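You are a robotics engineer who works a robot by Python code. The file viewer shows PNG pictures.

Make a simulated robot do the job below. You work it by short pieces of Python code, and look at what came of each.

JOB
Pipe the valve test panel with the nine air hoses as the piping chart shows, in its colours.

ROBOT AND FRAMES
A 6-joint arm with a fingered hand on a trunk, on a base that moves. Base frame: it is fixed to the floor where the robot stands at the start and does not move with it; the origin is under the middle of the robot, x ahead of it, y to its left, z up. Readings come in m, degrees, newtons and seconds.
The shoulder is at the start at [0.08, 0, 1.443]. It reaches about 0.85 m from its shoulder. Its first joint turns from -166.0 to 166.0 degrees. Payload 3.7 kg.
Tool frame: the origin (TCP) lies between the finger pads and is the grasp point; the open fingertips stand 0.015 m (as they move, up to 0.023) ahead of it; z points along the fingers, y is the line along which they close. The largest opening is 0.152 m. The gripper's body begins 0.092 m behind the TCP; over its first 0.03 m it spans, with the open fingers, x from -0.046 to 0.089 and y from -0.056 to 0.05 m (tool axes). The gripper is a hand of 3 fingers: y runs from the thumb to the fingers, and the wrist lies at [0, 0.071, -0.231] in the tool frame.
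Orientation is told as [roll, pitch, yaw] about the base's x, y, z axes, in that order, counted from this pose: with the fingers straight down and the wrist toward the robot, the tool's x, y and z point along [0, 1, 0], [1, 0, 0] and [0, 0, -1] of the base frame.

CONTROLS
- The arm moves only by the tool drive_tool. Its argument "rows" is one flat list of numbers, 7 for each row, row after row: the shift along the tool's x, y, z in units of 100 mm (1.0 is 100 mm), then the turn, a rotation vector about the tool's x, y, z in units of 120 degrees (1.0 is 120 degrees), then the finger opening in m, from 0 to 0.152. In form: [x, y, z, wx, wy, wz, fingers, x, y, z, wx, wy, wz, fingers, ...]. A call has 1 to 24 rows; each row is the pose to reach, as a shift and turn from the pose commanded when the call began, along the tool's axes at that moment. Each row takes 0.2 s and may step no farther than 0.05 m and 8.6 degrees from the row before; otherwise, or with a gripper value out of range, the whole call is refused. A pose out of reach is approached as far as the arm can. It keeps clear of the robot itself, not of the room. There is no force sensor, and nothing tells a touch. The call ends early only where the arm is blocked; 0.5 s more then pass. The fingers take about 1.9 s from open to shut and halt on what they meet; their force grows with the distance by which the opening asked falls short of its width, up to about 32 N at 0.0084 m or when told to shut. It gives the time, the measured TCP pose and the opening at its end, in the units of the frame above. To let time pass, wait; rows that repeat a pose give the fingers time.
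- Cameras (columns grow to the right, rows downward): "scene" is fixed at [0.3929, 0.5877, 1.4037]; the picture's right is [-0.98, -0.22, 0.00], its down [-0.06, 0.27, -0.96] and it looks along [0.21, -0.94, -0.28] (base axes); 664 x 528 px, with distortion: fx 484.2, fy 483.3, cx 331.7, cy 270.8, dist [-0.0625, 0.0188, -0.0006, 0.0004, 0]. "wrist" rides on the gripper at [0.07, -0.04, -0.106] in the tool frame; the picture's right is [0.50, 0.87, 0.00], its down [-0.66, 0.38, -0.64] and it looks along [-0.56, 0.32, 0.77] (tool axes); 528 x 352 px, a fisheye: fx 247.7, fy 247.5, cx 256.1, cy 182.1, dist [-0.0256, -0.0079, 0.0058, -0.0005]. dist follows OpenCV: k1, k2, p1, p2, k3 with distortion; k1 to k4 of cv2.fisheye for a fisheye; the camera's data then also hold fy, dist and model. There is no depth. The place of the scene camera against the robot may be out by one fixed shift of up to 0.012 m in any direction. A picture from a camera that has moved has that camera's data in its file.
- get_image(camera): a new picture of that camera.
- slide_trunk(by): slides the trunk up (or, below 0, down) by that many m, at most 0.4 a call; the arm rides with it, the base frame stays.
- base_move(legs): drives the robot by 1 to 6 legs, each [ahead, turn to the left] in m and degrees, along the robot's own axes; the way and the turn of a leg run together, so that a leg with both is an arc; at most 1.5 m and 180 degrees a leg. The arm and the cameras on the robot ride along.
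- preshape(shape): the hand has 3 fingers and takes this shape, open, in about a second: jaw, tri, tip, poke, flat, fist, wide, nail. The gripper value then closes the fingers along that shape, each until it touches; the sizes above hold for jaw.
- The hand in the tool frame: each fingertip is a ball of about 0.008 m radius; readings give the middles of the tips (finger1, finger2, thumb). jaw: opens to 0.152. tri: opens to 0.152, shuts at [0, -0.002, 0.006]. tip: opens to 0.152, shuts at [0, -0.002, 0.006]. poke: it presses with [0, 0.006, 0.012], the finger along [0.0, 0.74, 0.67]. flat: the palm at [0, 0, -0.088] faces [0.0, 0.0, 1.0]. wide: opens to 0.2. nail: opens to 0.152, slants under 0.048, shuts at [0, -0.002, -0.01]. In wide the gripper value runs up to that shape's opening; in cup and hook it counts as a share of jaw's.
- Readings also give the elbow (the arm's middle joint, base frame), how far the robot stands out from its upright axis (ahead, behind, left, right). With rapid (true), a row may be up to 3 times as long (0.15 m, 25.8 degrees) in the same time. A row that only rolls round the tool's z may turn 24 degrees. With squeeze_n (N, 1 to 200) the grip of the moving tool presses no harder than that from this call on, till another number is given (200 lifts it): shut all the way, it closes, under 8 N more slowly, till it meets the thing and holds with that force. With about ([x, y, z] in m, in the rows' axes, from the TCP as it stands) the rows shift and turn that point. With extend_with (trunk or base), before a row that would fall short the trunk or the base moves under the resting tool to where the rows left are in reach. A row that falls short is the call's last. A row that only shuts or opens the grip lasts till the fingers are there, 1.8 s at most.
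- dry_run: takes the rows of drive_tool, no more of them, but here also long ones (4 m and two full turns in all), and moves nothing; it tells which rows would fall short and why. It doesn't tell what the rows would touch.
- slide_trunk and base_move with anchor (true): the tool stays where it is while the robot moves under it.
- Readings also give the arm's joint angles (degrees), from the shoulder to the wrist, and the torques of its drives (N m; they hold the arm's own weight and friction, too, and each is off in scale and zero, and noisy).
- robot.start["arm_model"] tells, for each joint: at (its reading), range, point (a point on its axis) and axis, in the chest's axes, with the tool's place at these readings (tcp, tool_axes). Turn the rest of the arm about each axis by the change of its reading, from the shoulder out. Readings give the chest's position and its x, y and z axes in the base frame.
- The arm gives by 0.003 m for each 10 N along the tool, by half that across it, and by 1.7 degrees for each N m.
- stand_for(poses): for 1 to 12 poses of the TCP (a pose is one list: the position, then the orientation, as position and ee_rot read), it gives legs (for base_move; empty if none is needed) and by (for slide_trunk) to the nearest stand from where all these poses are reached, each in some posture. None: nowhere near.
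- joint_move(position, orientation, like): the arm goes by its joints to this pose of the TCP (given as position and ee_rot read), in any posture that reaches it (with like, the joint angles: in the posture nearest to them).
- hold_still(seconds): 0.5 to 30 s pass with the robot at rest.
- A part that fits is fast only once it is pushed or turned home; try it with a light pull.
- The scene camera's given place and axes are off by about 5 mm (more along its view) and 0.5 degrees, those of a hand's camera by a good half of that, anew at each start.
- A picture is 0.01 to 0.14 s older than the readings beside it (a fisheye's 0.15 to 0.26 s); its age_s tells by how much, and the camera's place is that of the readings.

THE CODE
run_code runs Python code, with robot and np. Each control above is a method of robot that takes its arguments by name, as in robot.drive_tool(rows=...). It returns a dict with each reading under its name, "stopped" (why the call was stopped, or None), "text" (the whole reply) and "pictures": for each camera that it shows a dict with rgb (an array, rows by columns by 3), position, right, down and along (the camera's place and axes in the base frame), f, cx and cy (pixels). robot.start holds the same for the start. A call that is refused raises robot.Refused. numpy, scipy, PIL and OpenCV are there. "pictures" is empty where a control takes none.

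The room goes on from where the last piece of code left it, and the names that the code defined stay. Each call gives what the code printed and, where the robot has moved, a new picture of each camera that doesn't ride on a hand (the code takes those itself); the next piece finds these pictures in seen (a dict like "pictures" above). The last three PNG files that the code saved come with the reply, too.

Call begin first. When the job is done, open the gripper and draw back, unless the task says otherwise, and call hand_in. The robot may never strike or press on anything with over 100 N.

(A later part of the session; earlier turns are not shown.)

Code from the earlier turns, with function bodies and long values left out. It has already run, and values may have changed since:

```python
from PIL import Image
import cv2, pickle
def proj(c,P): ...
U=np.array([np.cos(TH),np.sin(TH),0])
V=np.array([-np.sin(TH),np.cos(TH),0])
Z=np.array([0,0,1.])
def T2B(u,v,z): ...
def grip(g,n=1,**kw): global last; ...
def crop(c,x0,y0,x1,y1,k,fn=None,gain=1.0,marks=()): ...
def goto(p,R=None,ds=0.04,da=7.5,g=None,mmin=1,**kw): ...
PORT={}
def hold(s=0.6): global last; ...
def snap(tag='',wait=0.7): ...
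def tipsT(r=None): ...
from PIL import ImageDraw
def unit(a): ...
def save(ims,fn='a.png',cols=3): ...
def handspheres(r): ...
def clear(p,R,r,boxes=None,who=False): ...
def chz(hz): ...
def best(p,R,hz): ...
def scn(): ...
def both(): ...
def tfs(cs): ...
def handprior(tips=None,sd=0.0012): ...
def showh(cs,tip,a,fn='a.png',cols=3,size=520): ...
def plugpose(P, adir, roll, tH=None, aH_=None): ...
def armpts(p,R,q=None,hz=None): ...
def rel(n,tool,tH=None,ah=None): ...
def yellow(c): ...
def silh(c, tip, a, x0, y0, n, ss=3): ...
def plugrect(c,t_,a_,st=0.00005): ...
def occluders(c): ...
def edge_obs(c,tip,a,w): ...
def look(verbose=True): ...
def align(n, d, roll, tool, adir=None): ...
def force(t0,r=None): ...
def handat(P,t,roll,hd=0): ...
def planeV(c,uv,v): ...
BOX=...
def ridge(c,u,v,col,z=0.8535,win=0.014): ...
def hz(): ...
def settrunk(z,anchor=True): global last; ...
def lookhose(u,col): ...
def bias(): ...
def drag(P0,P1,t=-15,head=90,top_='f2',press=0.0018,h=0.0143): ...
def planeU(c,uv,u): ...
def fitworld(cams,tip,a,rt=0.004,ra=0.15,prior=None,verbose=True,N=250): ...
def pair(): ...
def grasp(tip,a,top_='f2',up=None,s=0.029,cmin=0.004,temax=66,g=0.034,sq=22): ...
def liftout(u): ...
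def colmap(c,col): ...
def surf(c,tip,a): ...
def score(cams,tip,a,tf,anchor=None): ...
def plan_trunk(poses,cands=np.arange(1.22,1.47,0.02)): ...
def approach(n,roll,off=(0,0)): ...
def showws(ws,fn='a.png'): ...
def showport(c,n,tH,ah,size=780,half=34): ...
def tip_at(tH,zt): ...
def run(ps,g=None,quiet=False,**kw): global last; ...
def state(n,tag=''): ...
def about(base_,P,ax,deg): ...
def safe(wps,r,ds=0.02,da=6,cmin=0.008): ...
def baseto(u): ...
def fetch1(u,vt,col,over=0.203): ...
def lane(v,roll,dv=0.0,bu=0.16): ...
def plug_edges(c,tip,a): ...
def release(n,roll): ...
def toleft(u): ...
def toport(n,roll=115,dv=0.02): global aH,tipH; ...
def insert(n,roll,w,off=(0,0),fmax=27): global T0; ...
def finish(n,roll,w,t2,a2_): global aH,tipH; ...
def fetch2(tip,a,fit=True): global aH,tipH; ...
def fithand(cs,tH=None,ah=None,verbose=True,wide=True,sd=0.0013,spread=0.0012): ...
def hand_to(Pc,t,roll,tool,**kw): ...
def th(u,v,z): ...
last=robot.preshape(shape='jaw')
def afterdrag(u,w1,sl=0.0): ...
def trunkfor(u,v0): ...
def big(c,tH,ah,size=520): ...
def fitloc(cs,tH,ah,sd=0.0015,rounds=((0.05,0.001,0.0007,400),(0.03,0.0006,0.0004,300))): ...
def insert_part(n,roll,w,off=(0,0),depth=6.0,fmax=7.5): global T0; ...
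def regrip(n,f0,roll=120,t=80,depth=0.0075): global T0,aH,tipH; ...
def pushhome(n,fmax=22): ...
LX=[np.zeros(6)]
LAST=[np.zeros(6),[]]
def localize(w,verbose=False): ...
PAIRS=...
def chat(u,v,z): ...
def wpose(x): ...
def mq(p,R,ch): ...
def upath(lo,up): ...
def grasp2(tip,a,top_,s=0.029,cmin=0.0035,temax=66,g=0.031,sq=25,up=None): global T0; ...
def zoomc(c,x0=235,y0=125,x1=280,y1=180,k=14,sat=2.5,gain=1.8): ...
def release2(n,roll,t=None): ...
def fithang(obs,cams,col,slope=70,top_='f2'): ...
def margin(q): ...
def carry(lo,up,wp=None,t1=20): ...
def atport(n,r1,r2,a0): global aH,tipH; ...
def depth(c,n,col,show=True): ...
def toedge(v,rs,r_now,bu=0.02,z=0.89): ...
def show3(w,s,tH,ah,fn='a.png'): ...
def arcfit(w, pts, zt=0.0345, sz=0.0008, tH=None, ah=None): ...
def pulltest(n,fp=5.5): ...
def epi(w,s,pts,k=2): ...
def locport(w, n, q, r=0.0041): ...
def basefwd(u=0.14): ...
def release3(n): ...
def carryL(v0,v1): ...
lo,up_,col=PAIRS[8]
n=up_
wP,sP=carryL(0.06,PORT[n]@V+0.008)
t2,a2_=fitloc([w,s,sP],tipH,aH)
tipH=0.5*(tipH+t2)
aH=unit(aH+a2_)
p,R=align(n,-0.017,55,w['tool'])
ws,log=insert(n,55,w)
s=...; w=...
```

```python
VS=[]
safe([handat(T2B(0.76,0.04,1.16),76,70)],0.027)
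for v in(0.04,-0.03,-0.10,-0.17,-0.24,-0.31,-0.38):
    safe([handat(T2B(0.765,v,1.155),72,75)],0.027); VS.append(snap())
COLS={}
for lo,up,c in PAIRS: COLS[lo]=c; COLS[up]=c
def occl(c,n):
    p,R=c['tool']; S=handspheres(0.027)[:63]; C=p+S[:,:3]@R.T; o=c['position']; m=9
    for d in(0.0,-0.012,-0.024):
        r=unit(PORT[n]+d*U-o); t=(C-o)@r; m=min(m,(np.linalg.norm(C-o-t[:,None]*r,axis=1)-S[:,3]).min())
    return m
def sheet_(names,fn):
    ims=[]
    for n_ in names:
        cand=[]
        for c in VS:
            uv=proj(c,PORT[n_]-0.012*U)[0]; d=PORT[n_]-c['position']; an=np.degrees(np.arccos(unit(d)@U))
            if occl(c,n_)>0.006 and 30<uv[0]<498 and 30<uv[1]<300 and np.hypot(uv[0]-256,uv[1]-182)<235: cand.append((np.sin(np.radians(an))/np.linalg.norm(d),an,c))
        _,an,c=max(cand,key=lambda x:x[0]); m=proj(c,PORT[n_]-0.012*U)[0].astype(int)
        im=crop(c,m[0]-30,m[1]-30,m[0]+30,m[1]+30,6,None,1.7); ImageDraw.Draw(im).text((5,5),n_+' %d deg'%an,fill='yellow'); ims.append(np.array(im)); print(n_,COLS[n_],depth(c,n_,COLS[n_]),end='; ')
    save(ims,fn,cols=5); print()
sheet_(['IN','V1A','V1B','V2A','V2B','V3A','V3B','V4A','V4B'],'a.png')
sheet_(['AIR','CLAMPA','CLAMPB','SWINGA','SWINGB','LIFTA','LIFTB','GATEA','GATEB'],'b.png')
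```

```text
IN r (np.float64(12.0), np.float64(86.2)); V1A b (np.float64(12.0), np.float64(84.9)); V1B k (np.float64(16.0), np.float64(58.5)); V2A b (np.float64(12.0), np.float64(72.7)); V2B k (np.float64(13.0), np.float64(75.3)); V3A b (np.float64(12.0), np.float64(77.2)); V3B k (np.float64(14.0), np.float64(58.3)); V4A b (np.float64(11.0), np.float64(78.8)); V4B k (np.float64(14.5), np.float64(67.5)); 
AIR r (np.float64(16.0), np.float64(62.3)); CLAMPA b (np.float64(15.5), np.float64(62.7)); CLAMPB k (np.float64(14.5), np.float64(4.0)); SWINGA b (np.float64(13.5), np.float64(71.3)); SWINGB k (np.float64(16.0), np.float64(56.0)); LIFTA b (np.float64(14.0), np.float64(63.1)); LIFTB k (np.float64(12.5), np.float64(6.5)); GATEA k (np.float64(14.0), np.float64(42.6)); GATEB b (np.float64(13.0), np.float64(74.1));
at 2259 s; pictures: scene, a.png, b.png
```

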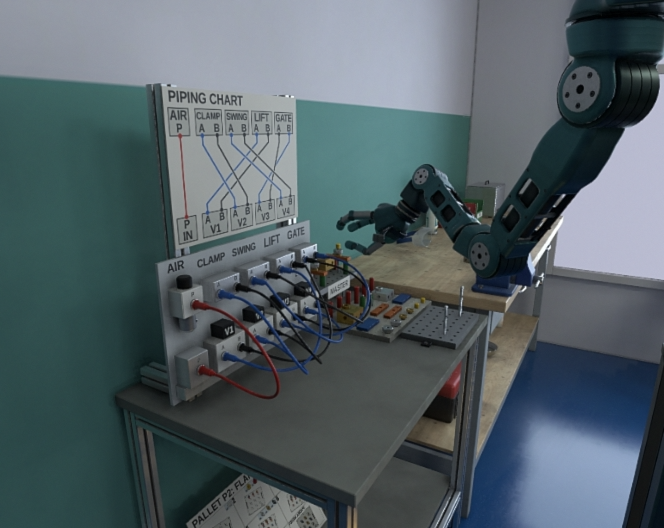

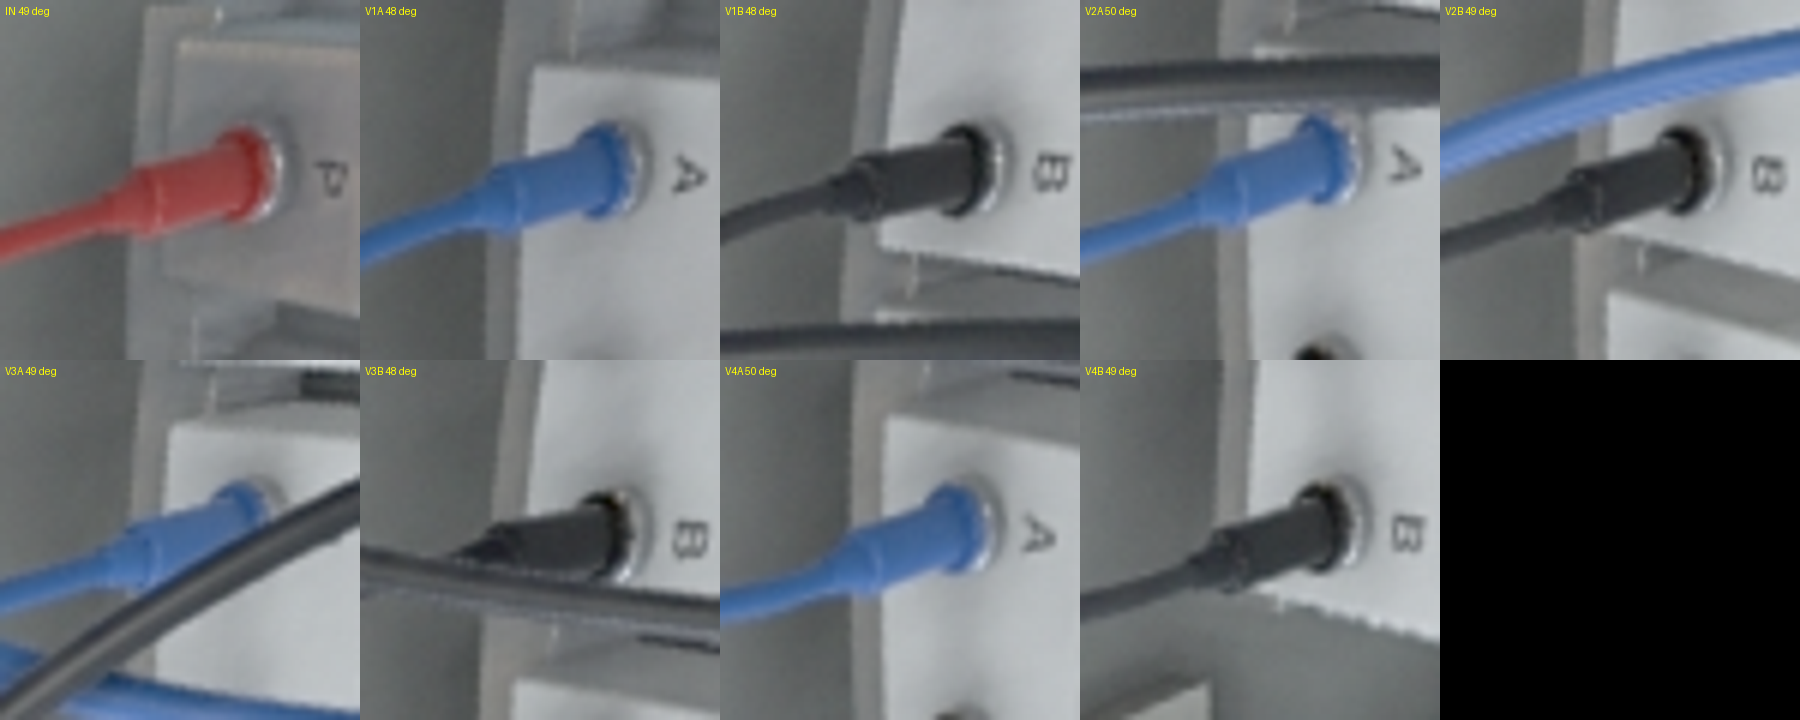

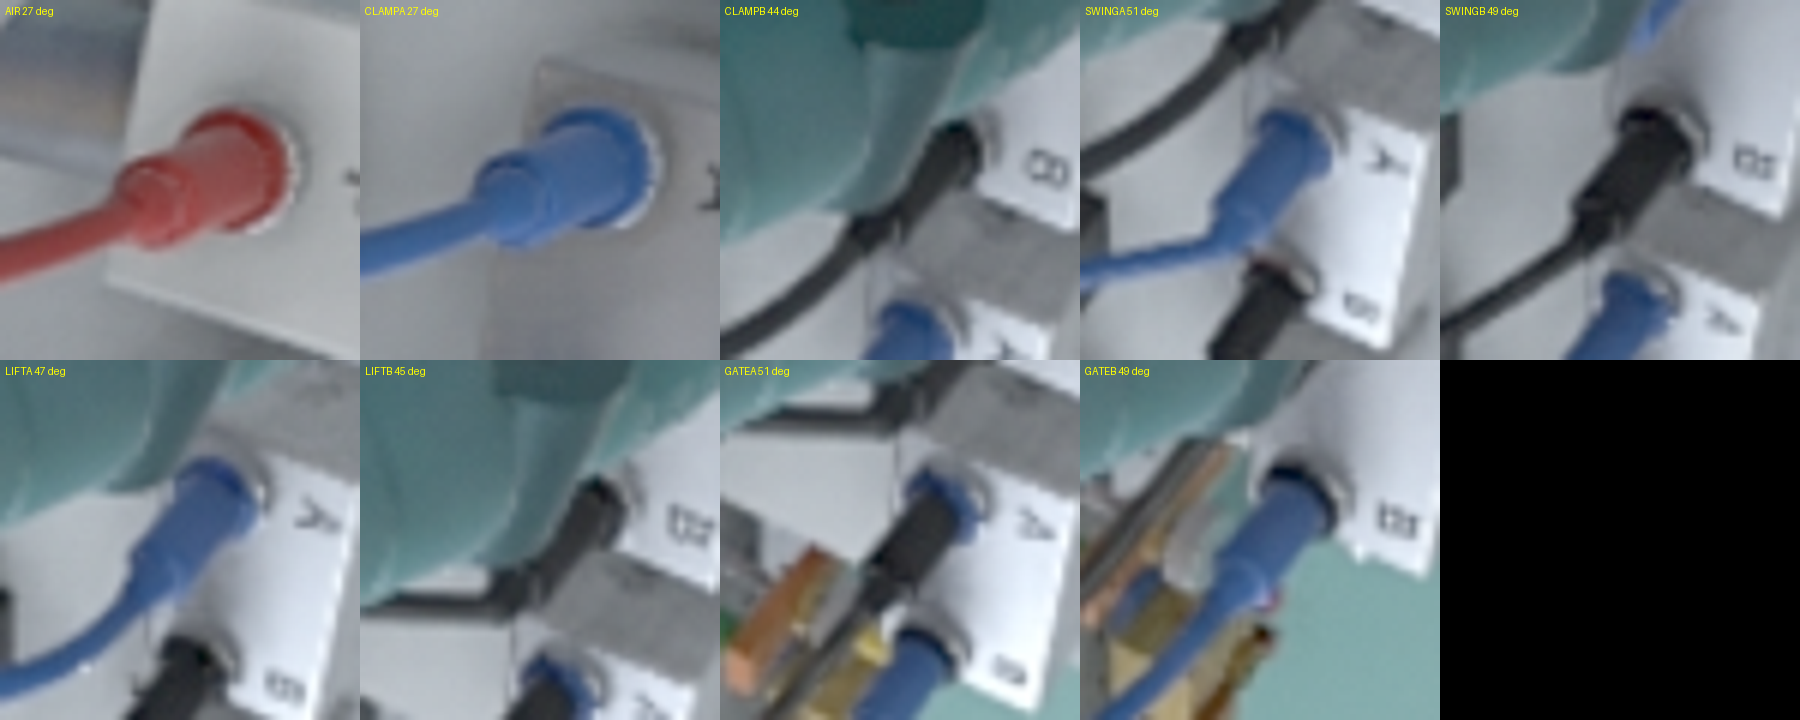

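```python
safe([handat(T2B(0.72,-0.27,1.17),74,90),handat(T2B(0.70,-0.17,1.19),76,120)],0.027)
safe([handat(T2B(0.68,-0.16,1.19),68,150)],0.027); grip(0.11,squeeze_n=200); w1,s=pair()
def flat(c,u,v0,v1,z0,z1,st=0.0005):
    a_,b_=np.meshgrid(np.arange(v1,v0,-st),np.arange(z1,z0,-st)); Pq=u*U+a_.reshape(-1,1)*V+b_.reshape(-1,1)*Z; uv=proj(c,Pq).astype(np.float32)
    im=cv2.remap(c['rgb'],uv[:,0].reshape(a_.shape),uv[:,1].reshape(a_.shape),cv2.INTER_CUBIC); return np.clip((im/255.)**(1/1.4)*255,0,255).astype(np.uint8)
Image.fromarray(flat(w1,0.875,-0.45,0.12,0.82,1.48,0.0006)).save('a.png')
Image.fromarray(flat(s,0.905,-0.42,0.10,1.15,1.5,0.0005)).save('b.png'); crop(s,150,210,420,420,5,'c.png',1.5)
```

```text
at 2265 s; pictures: scene, a.png, b.png, c.png
```

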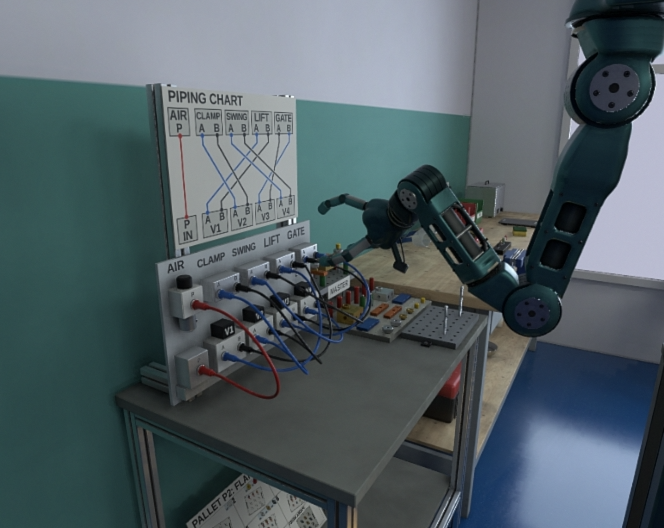

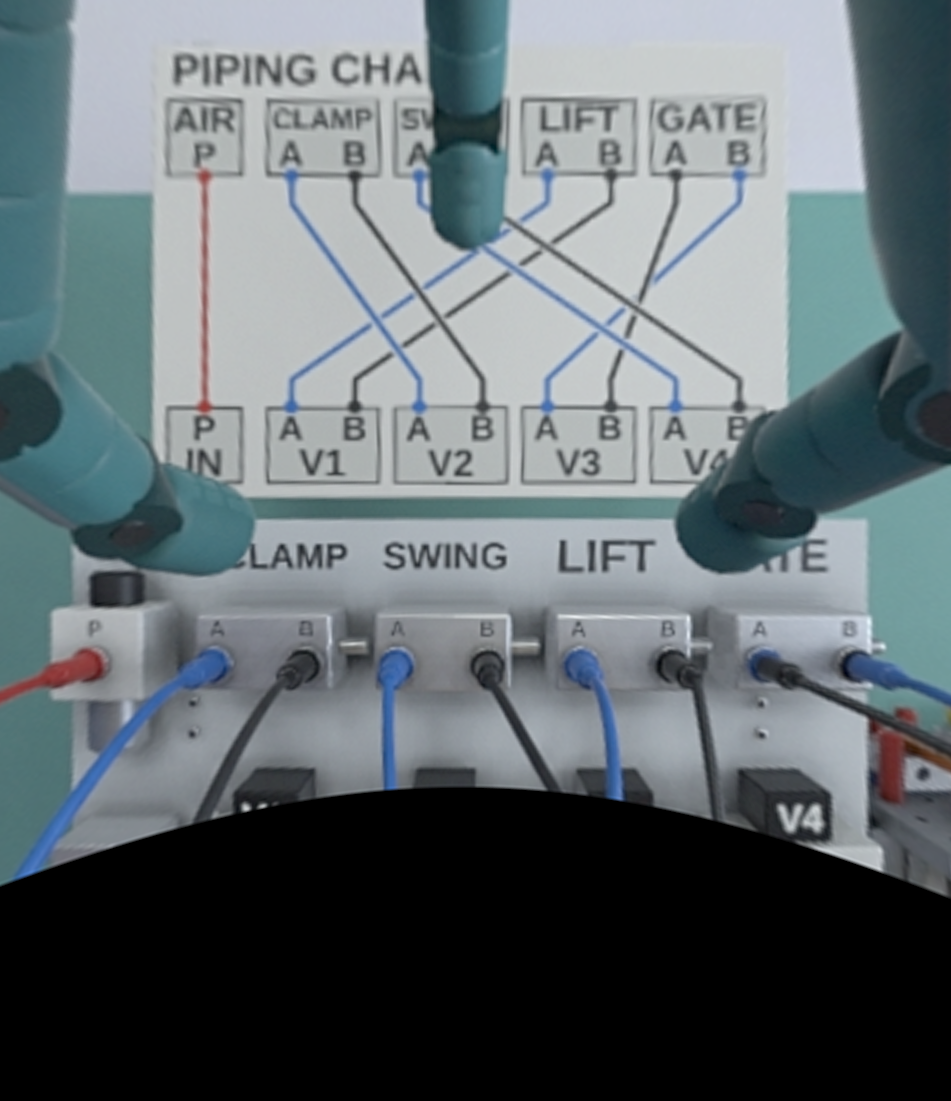

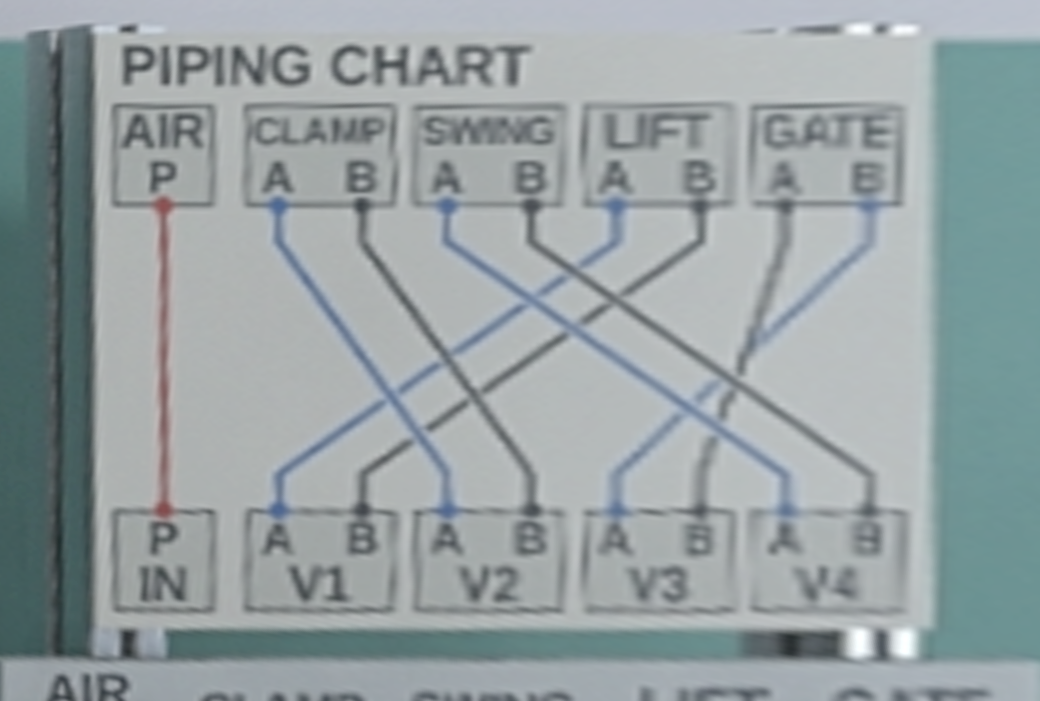

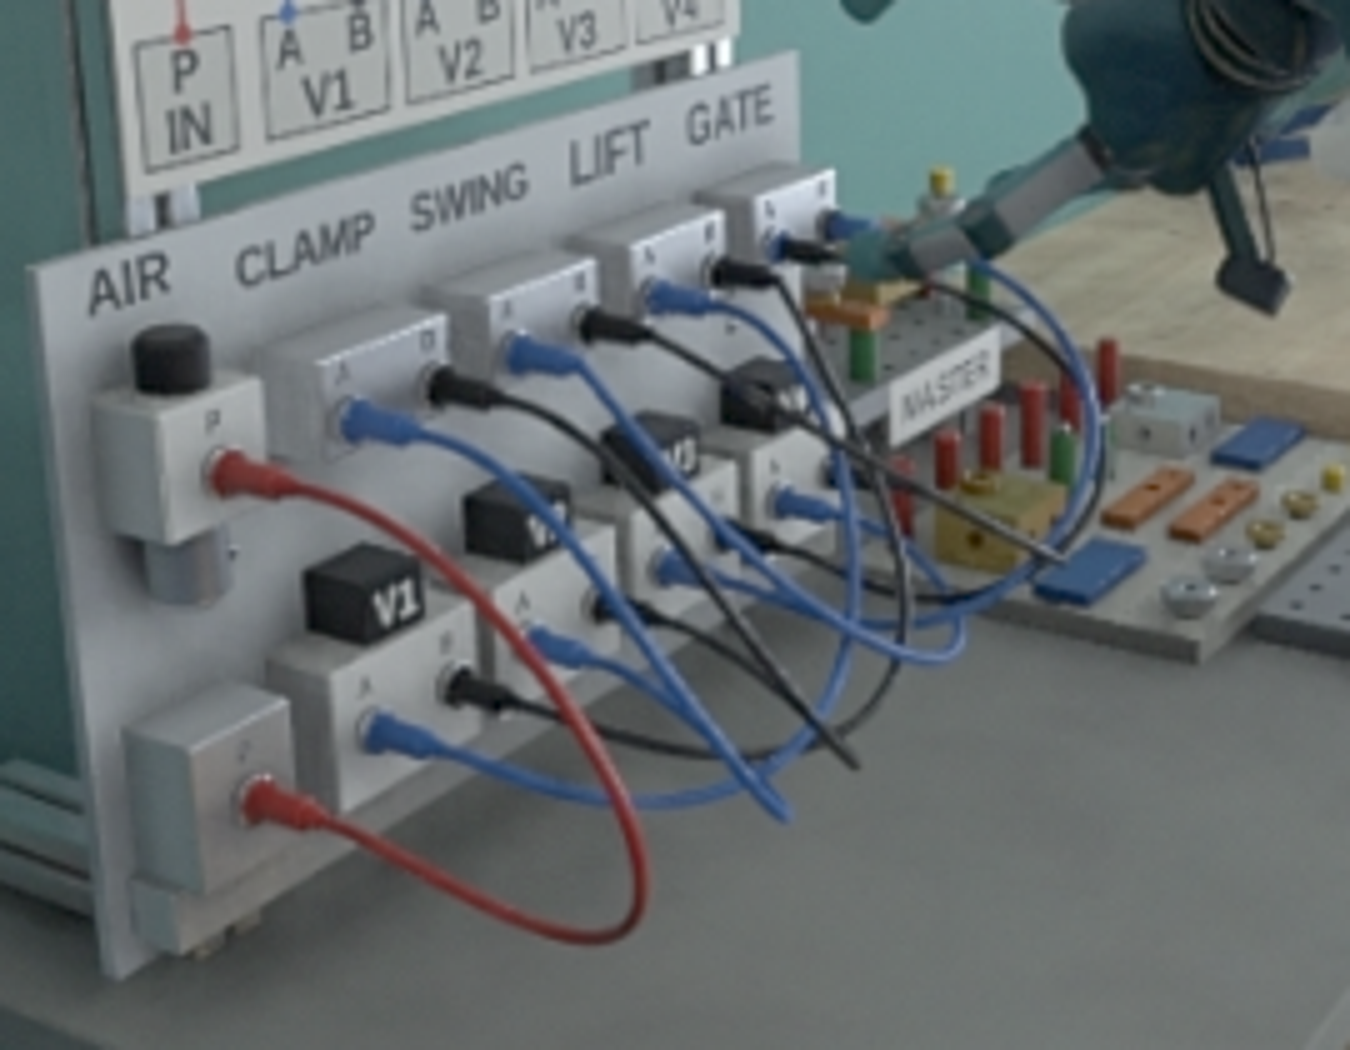

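```python
r = robot.hold_still(seconds=0.5)
print(r['text'])
from PIL import Image
p = robot.get_image(camera='scene')['pictures']['scene']
Image.fromarray(p['rgb']).save('fin_scene0.png')
p = robot.get_image(camera='wrist')['pictures']['wrist']
Image.fromarray(p['rgb']).save('fin_wrist0.png')
```

```text
clock: 2265.7
position: [0.5955, -0.3537, 1.1921]
ee_rot: [-64.9, -27.7, 60.6]
grip_width: 0.1059
shape: jaw
fingertips: [[0.0555, 0.0323, 0.0057], [-0.0536, 0.0318, 0.0066], [0.0004, -0.0625, 0.0061]]
joint angles: [-10.3, 5.8, 0.0, 135.7, -41.7, -99.3, -51.2]
joint torques: [-1.89, 5.23, 0.2, 4.27, -0.39, 0.88, 0.14]
elbow: [0.235, -0.2134, 1.1293]
trunk travel left (down, up): [-0.825, 0.015]
robot x, y, heading: [0.0892, -0.1851, -16.9]
stands out: [0.577, 0.268, 0.304, 0.304]
chest position: [0.0871, -0.1848, 1.4652]
chest axes: [[0.958, -0.2869, 0.0], [0.2869, 0.958, 0.0], [0.0, 0.0, 1.0]]
at 2266 s; pictures: scene, fin_scene0.png, fin_wrist0.png
```

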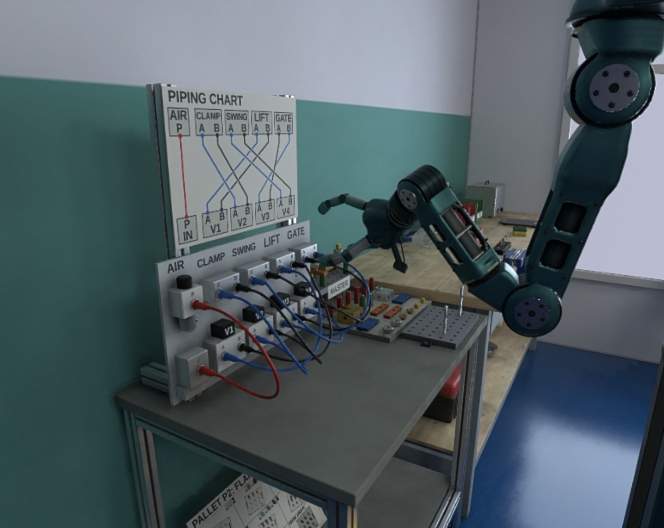

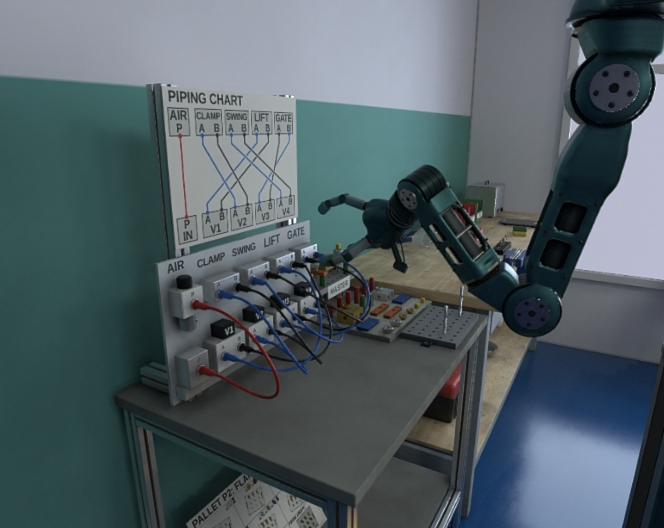

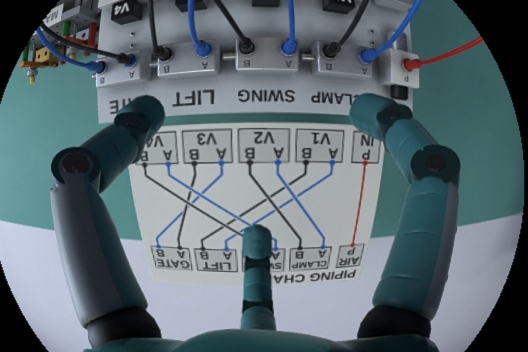

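```python
hold(0.5)
baseto(0.0)
print(last['stopped'])
grip(0.152)
hold(3)
print(last['text'])
p = robot.get_image(camera='scene')['pictures']['scene']
im = Image.fromarray(p['rgb'])
im.crop((140,200,400,430)).resize((1040,920), Image.LANCZOS).save('fin_scene1.png')
p = robot.get_image(camera='wrist')['pictures']['wrist']
Image.fromarray(p['rgb']).rotate(180).resize((1056,704), Image.LANCZOS).save('fin_wrist1.png')
```

```text
base T [-0.0018 -0.149   0.    ] -16.3 None
t 2268.1 stop None T [ 0.5309 -0.1606  1.1935] rpy [-65.0, -27.7, 60.7] g 0.1059 q [-10.3, 5.9, 0.0, 135.6, -41.7, -99.3, -51.1]
None
clock: 2272.2
position: [0.4616, -0.3122, 1.1922]
ee_rot: [-64.9, -27.7, 60.7]
grip_width: 0.1514
shape: jaw
fingertips: [[0.0732, 0.0418, 0.0055], [-0.0731, 0.0417, 0.0064], [0.0005, -0.0844, 0.0058]]
joint angles: [-10.3, 5.9, 0.0, 135.6, -41.7, -99.3, -51.1]
joint torques: [-2.08, 5.24, 0.39, 4.16, -0.38, 0.92, 0.12]
elbow: [0.0962, -0.1726, 1.1263]
trunk travel left (down, up): [-0.825, 0.015]
robot x, y, heading: [-0.046, -0.1417, -16.3]
stands out: [0.584, 0.268, 0.304, 0.304]
chest position: [-0.0476, -0.1446, 1.4658]
chest axes: [[0.9586, -0.2848, 0.0], [0.2848, 0.9586, 0.0], [0.0, 0.0, 1.0]]
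at 2272 s; pictures: scene, fin_scene1.png, fin_wrist1.png
```

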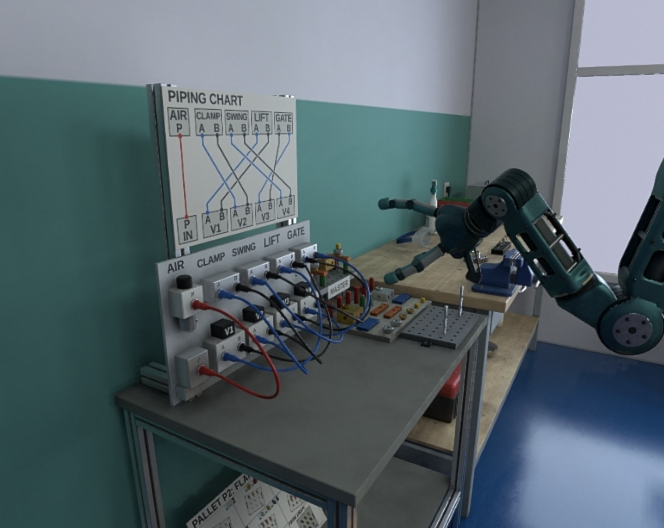

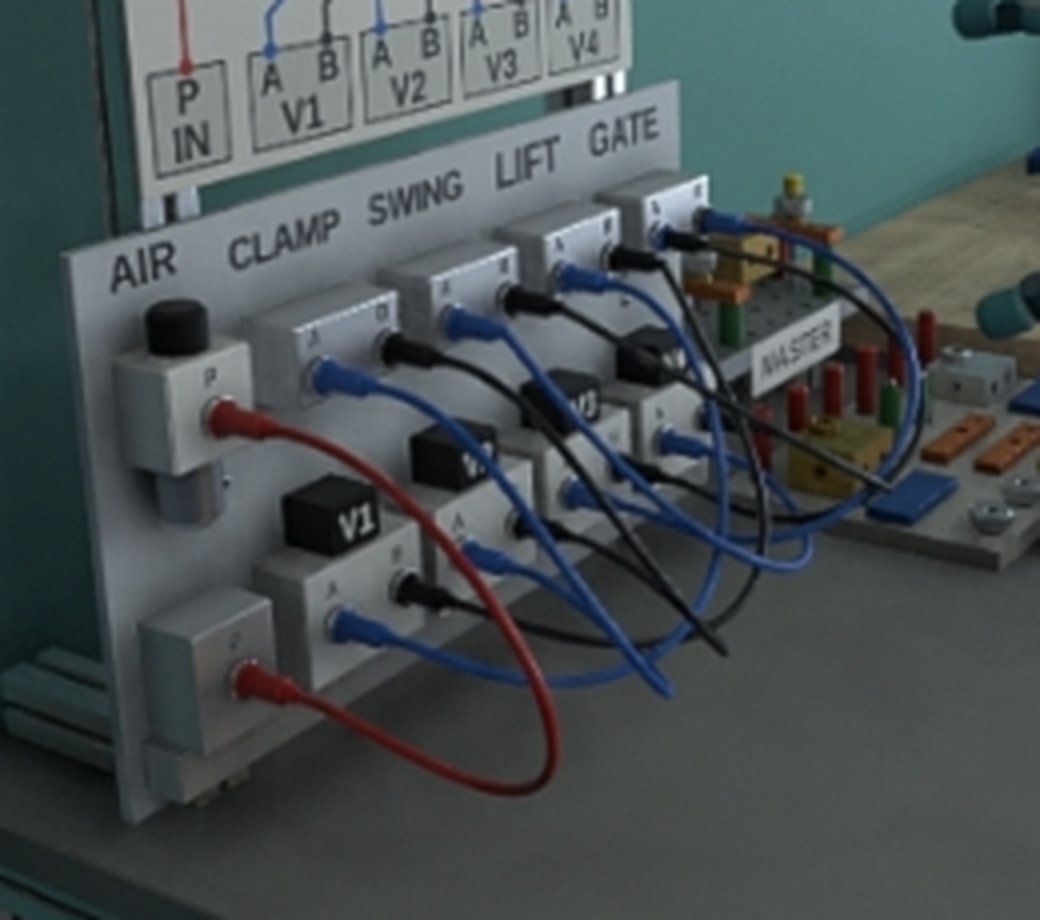

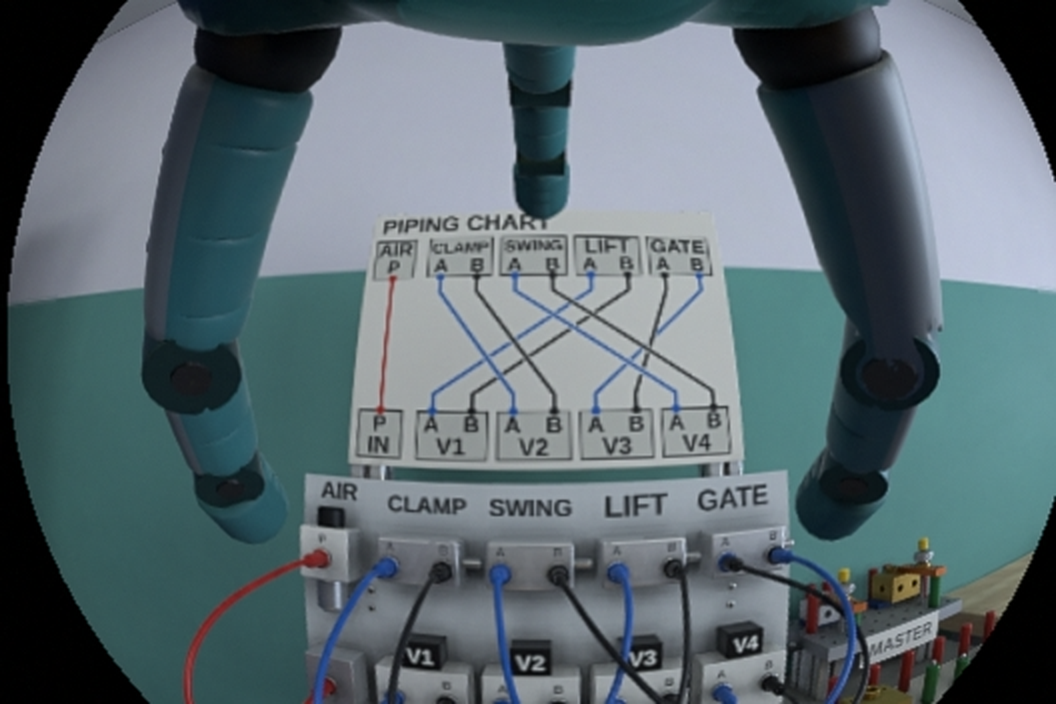

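Request:
hand_in()

```text
Handed in.
```

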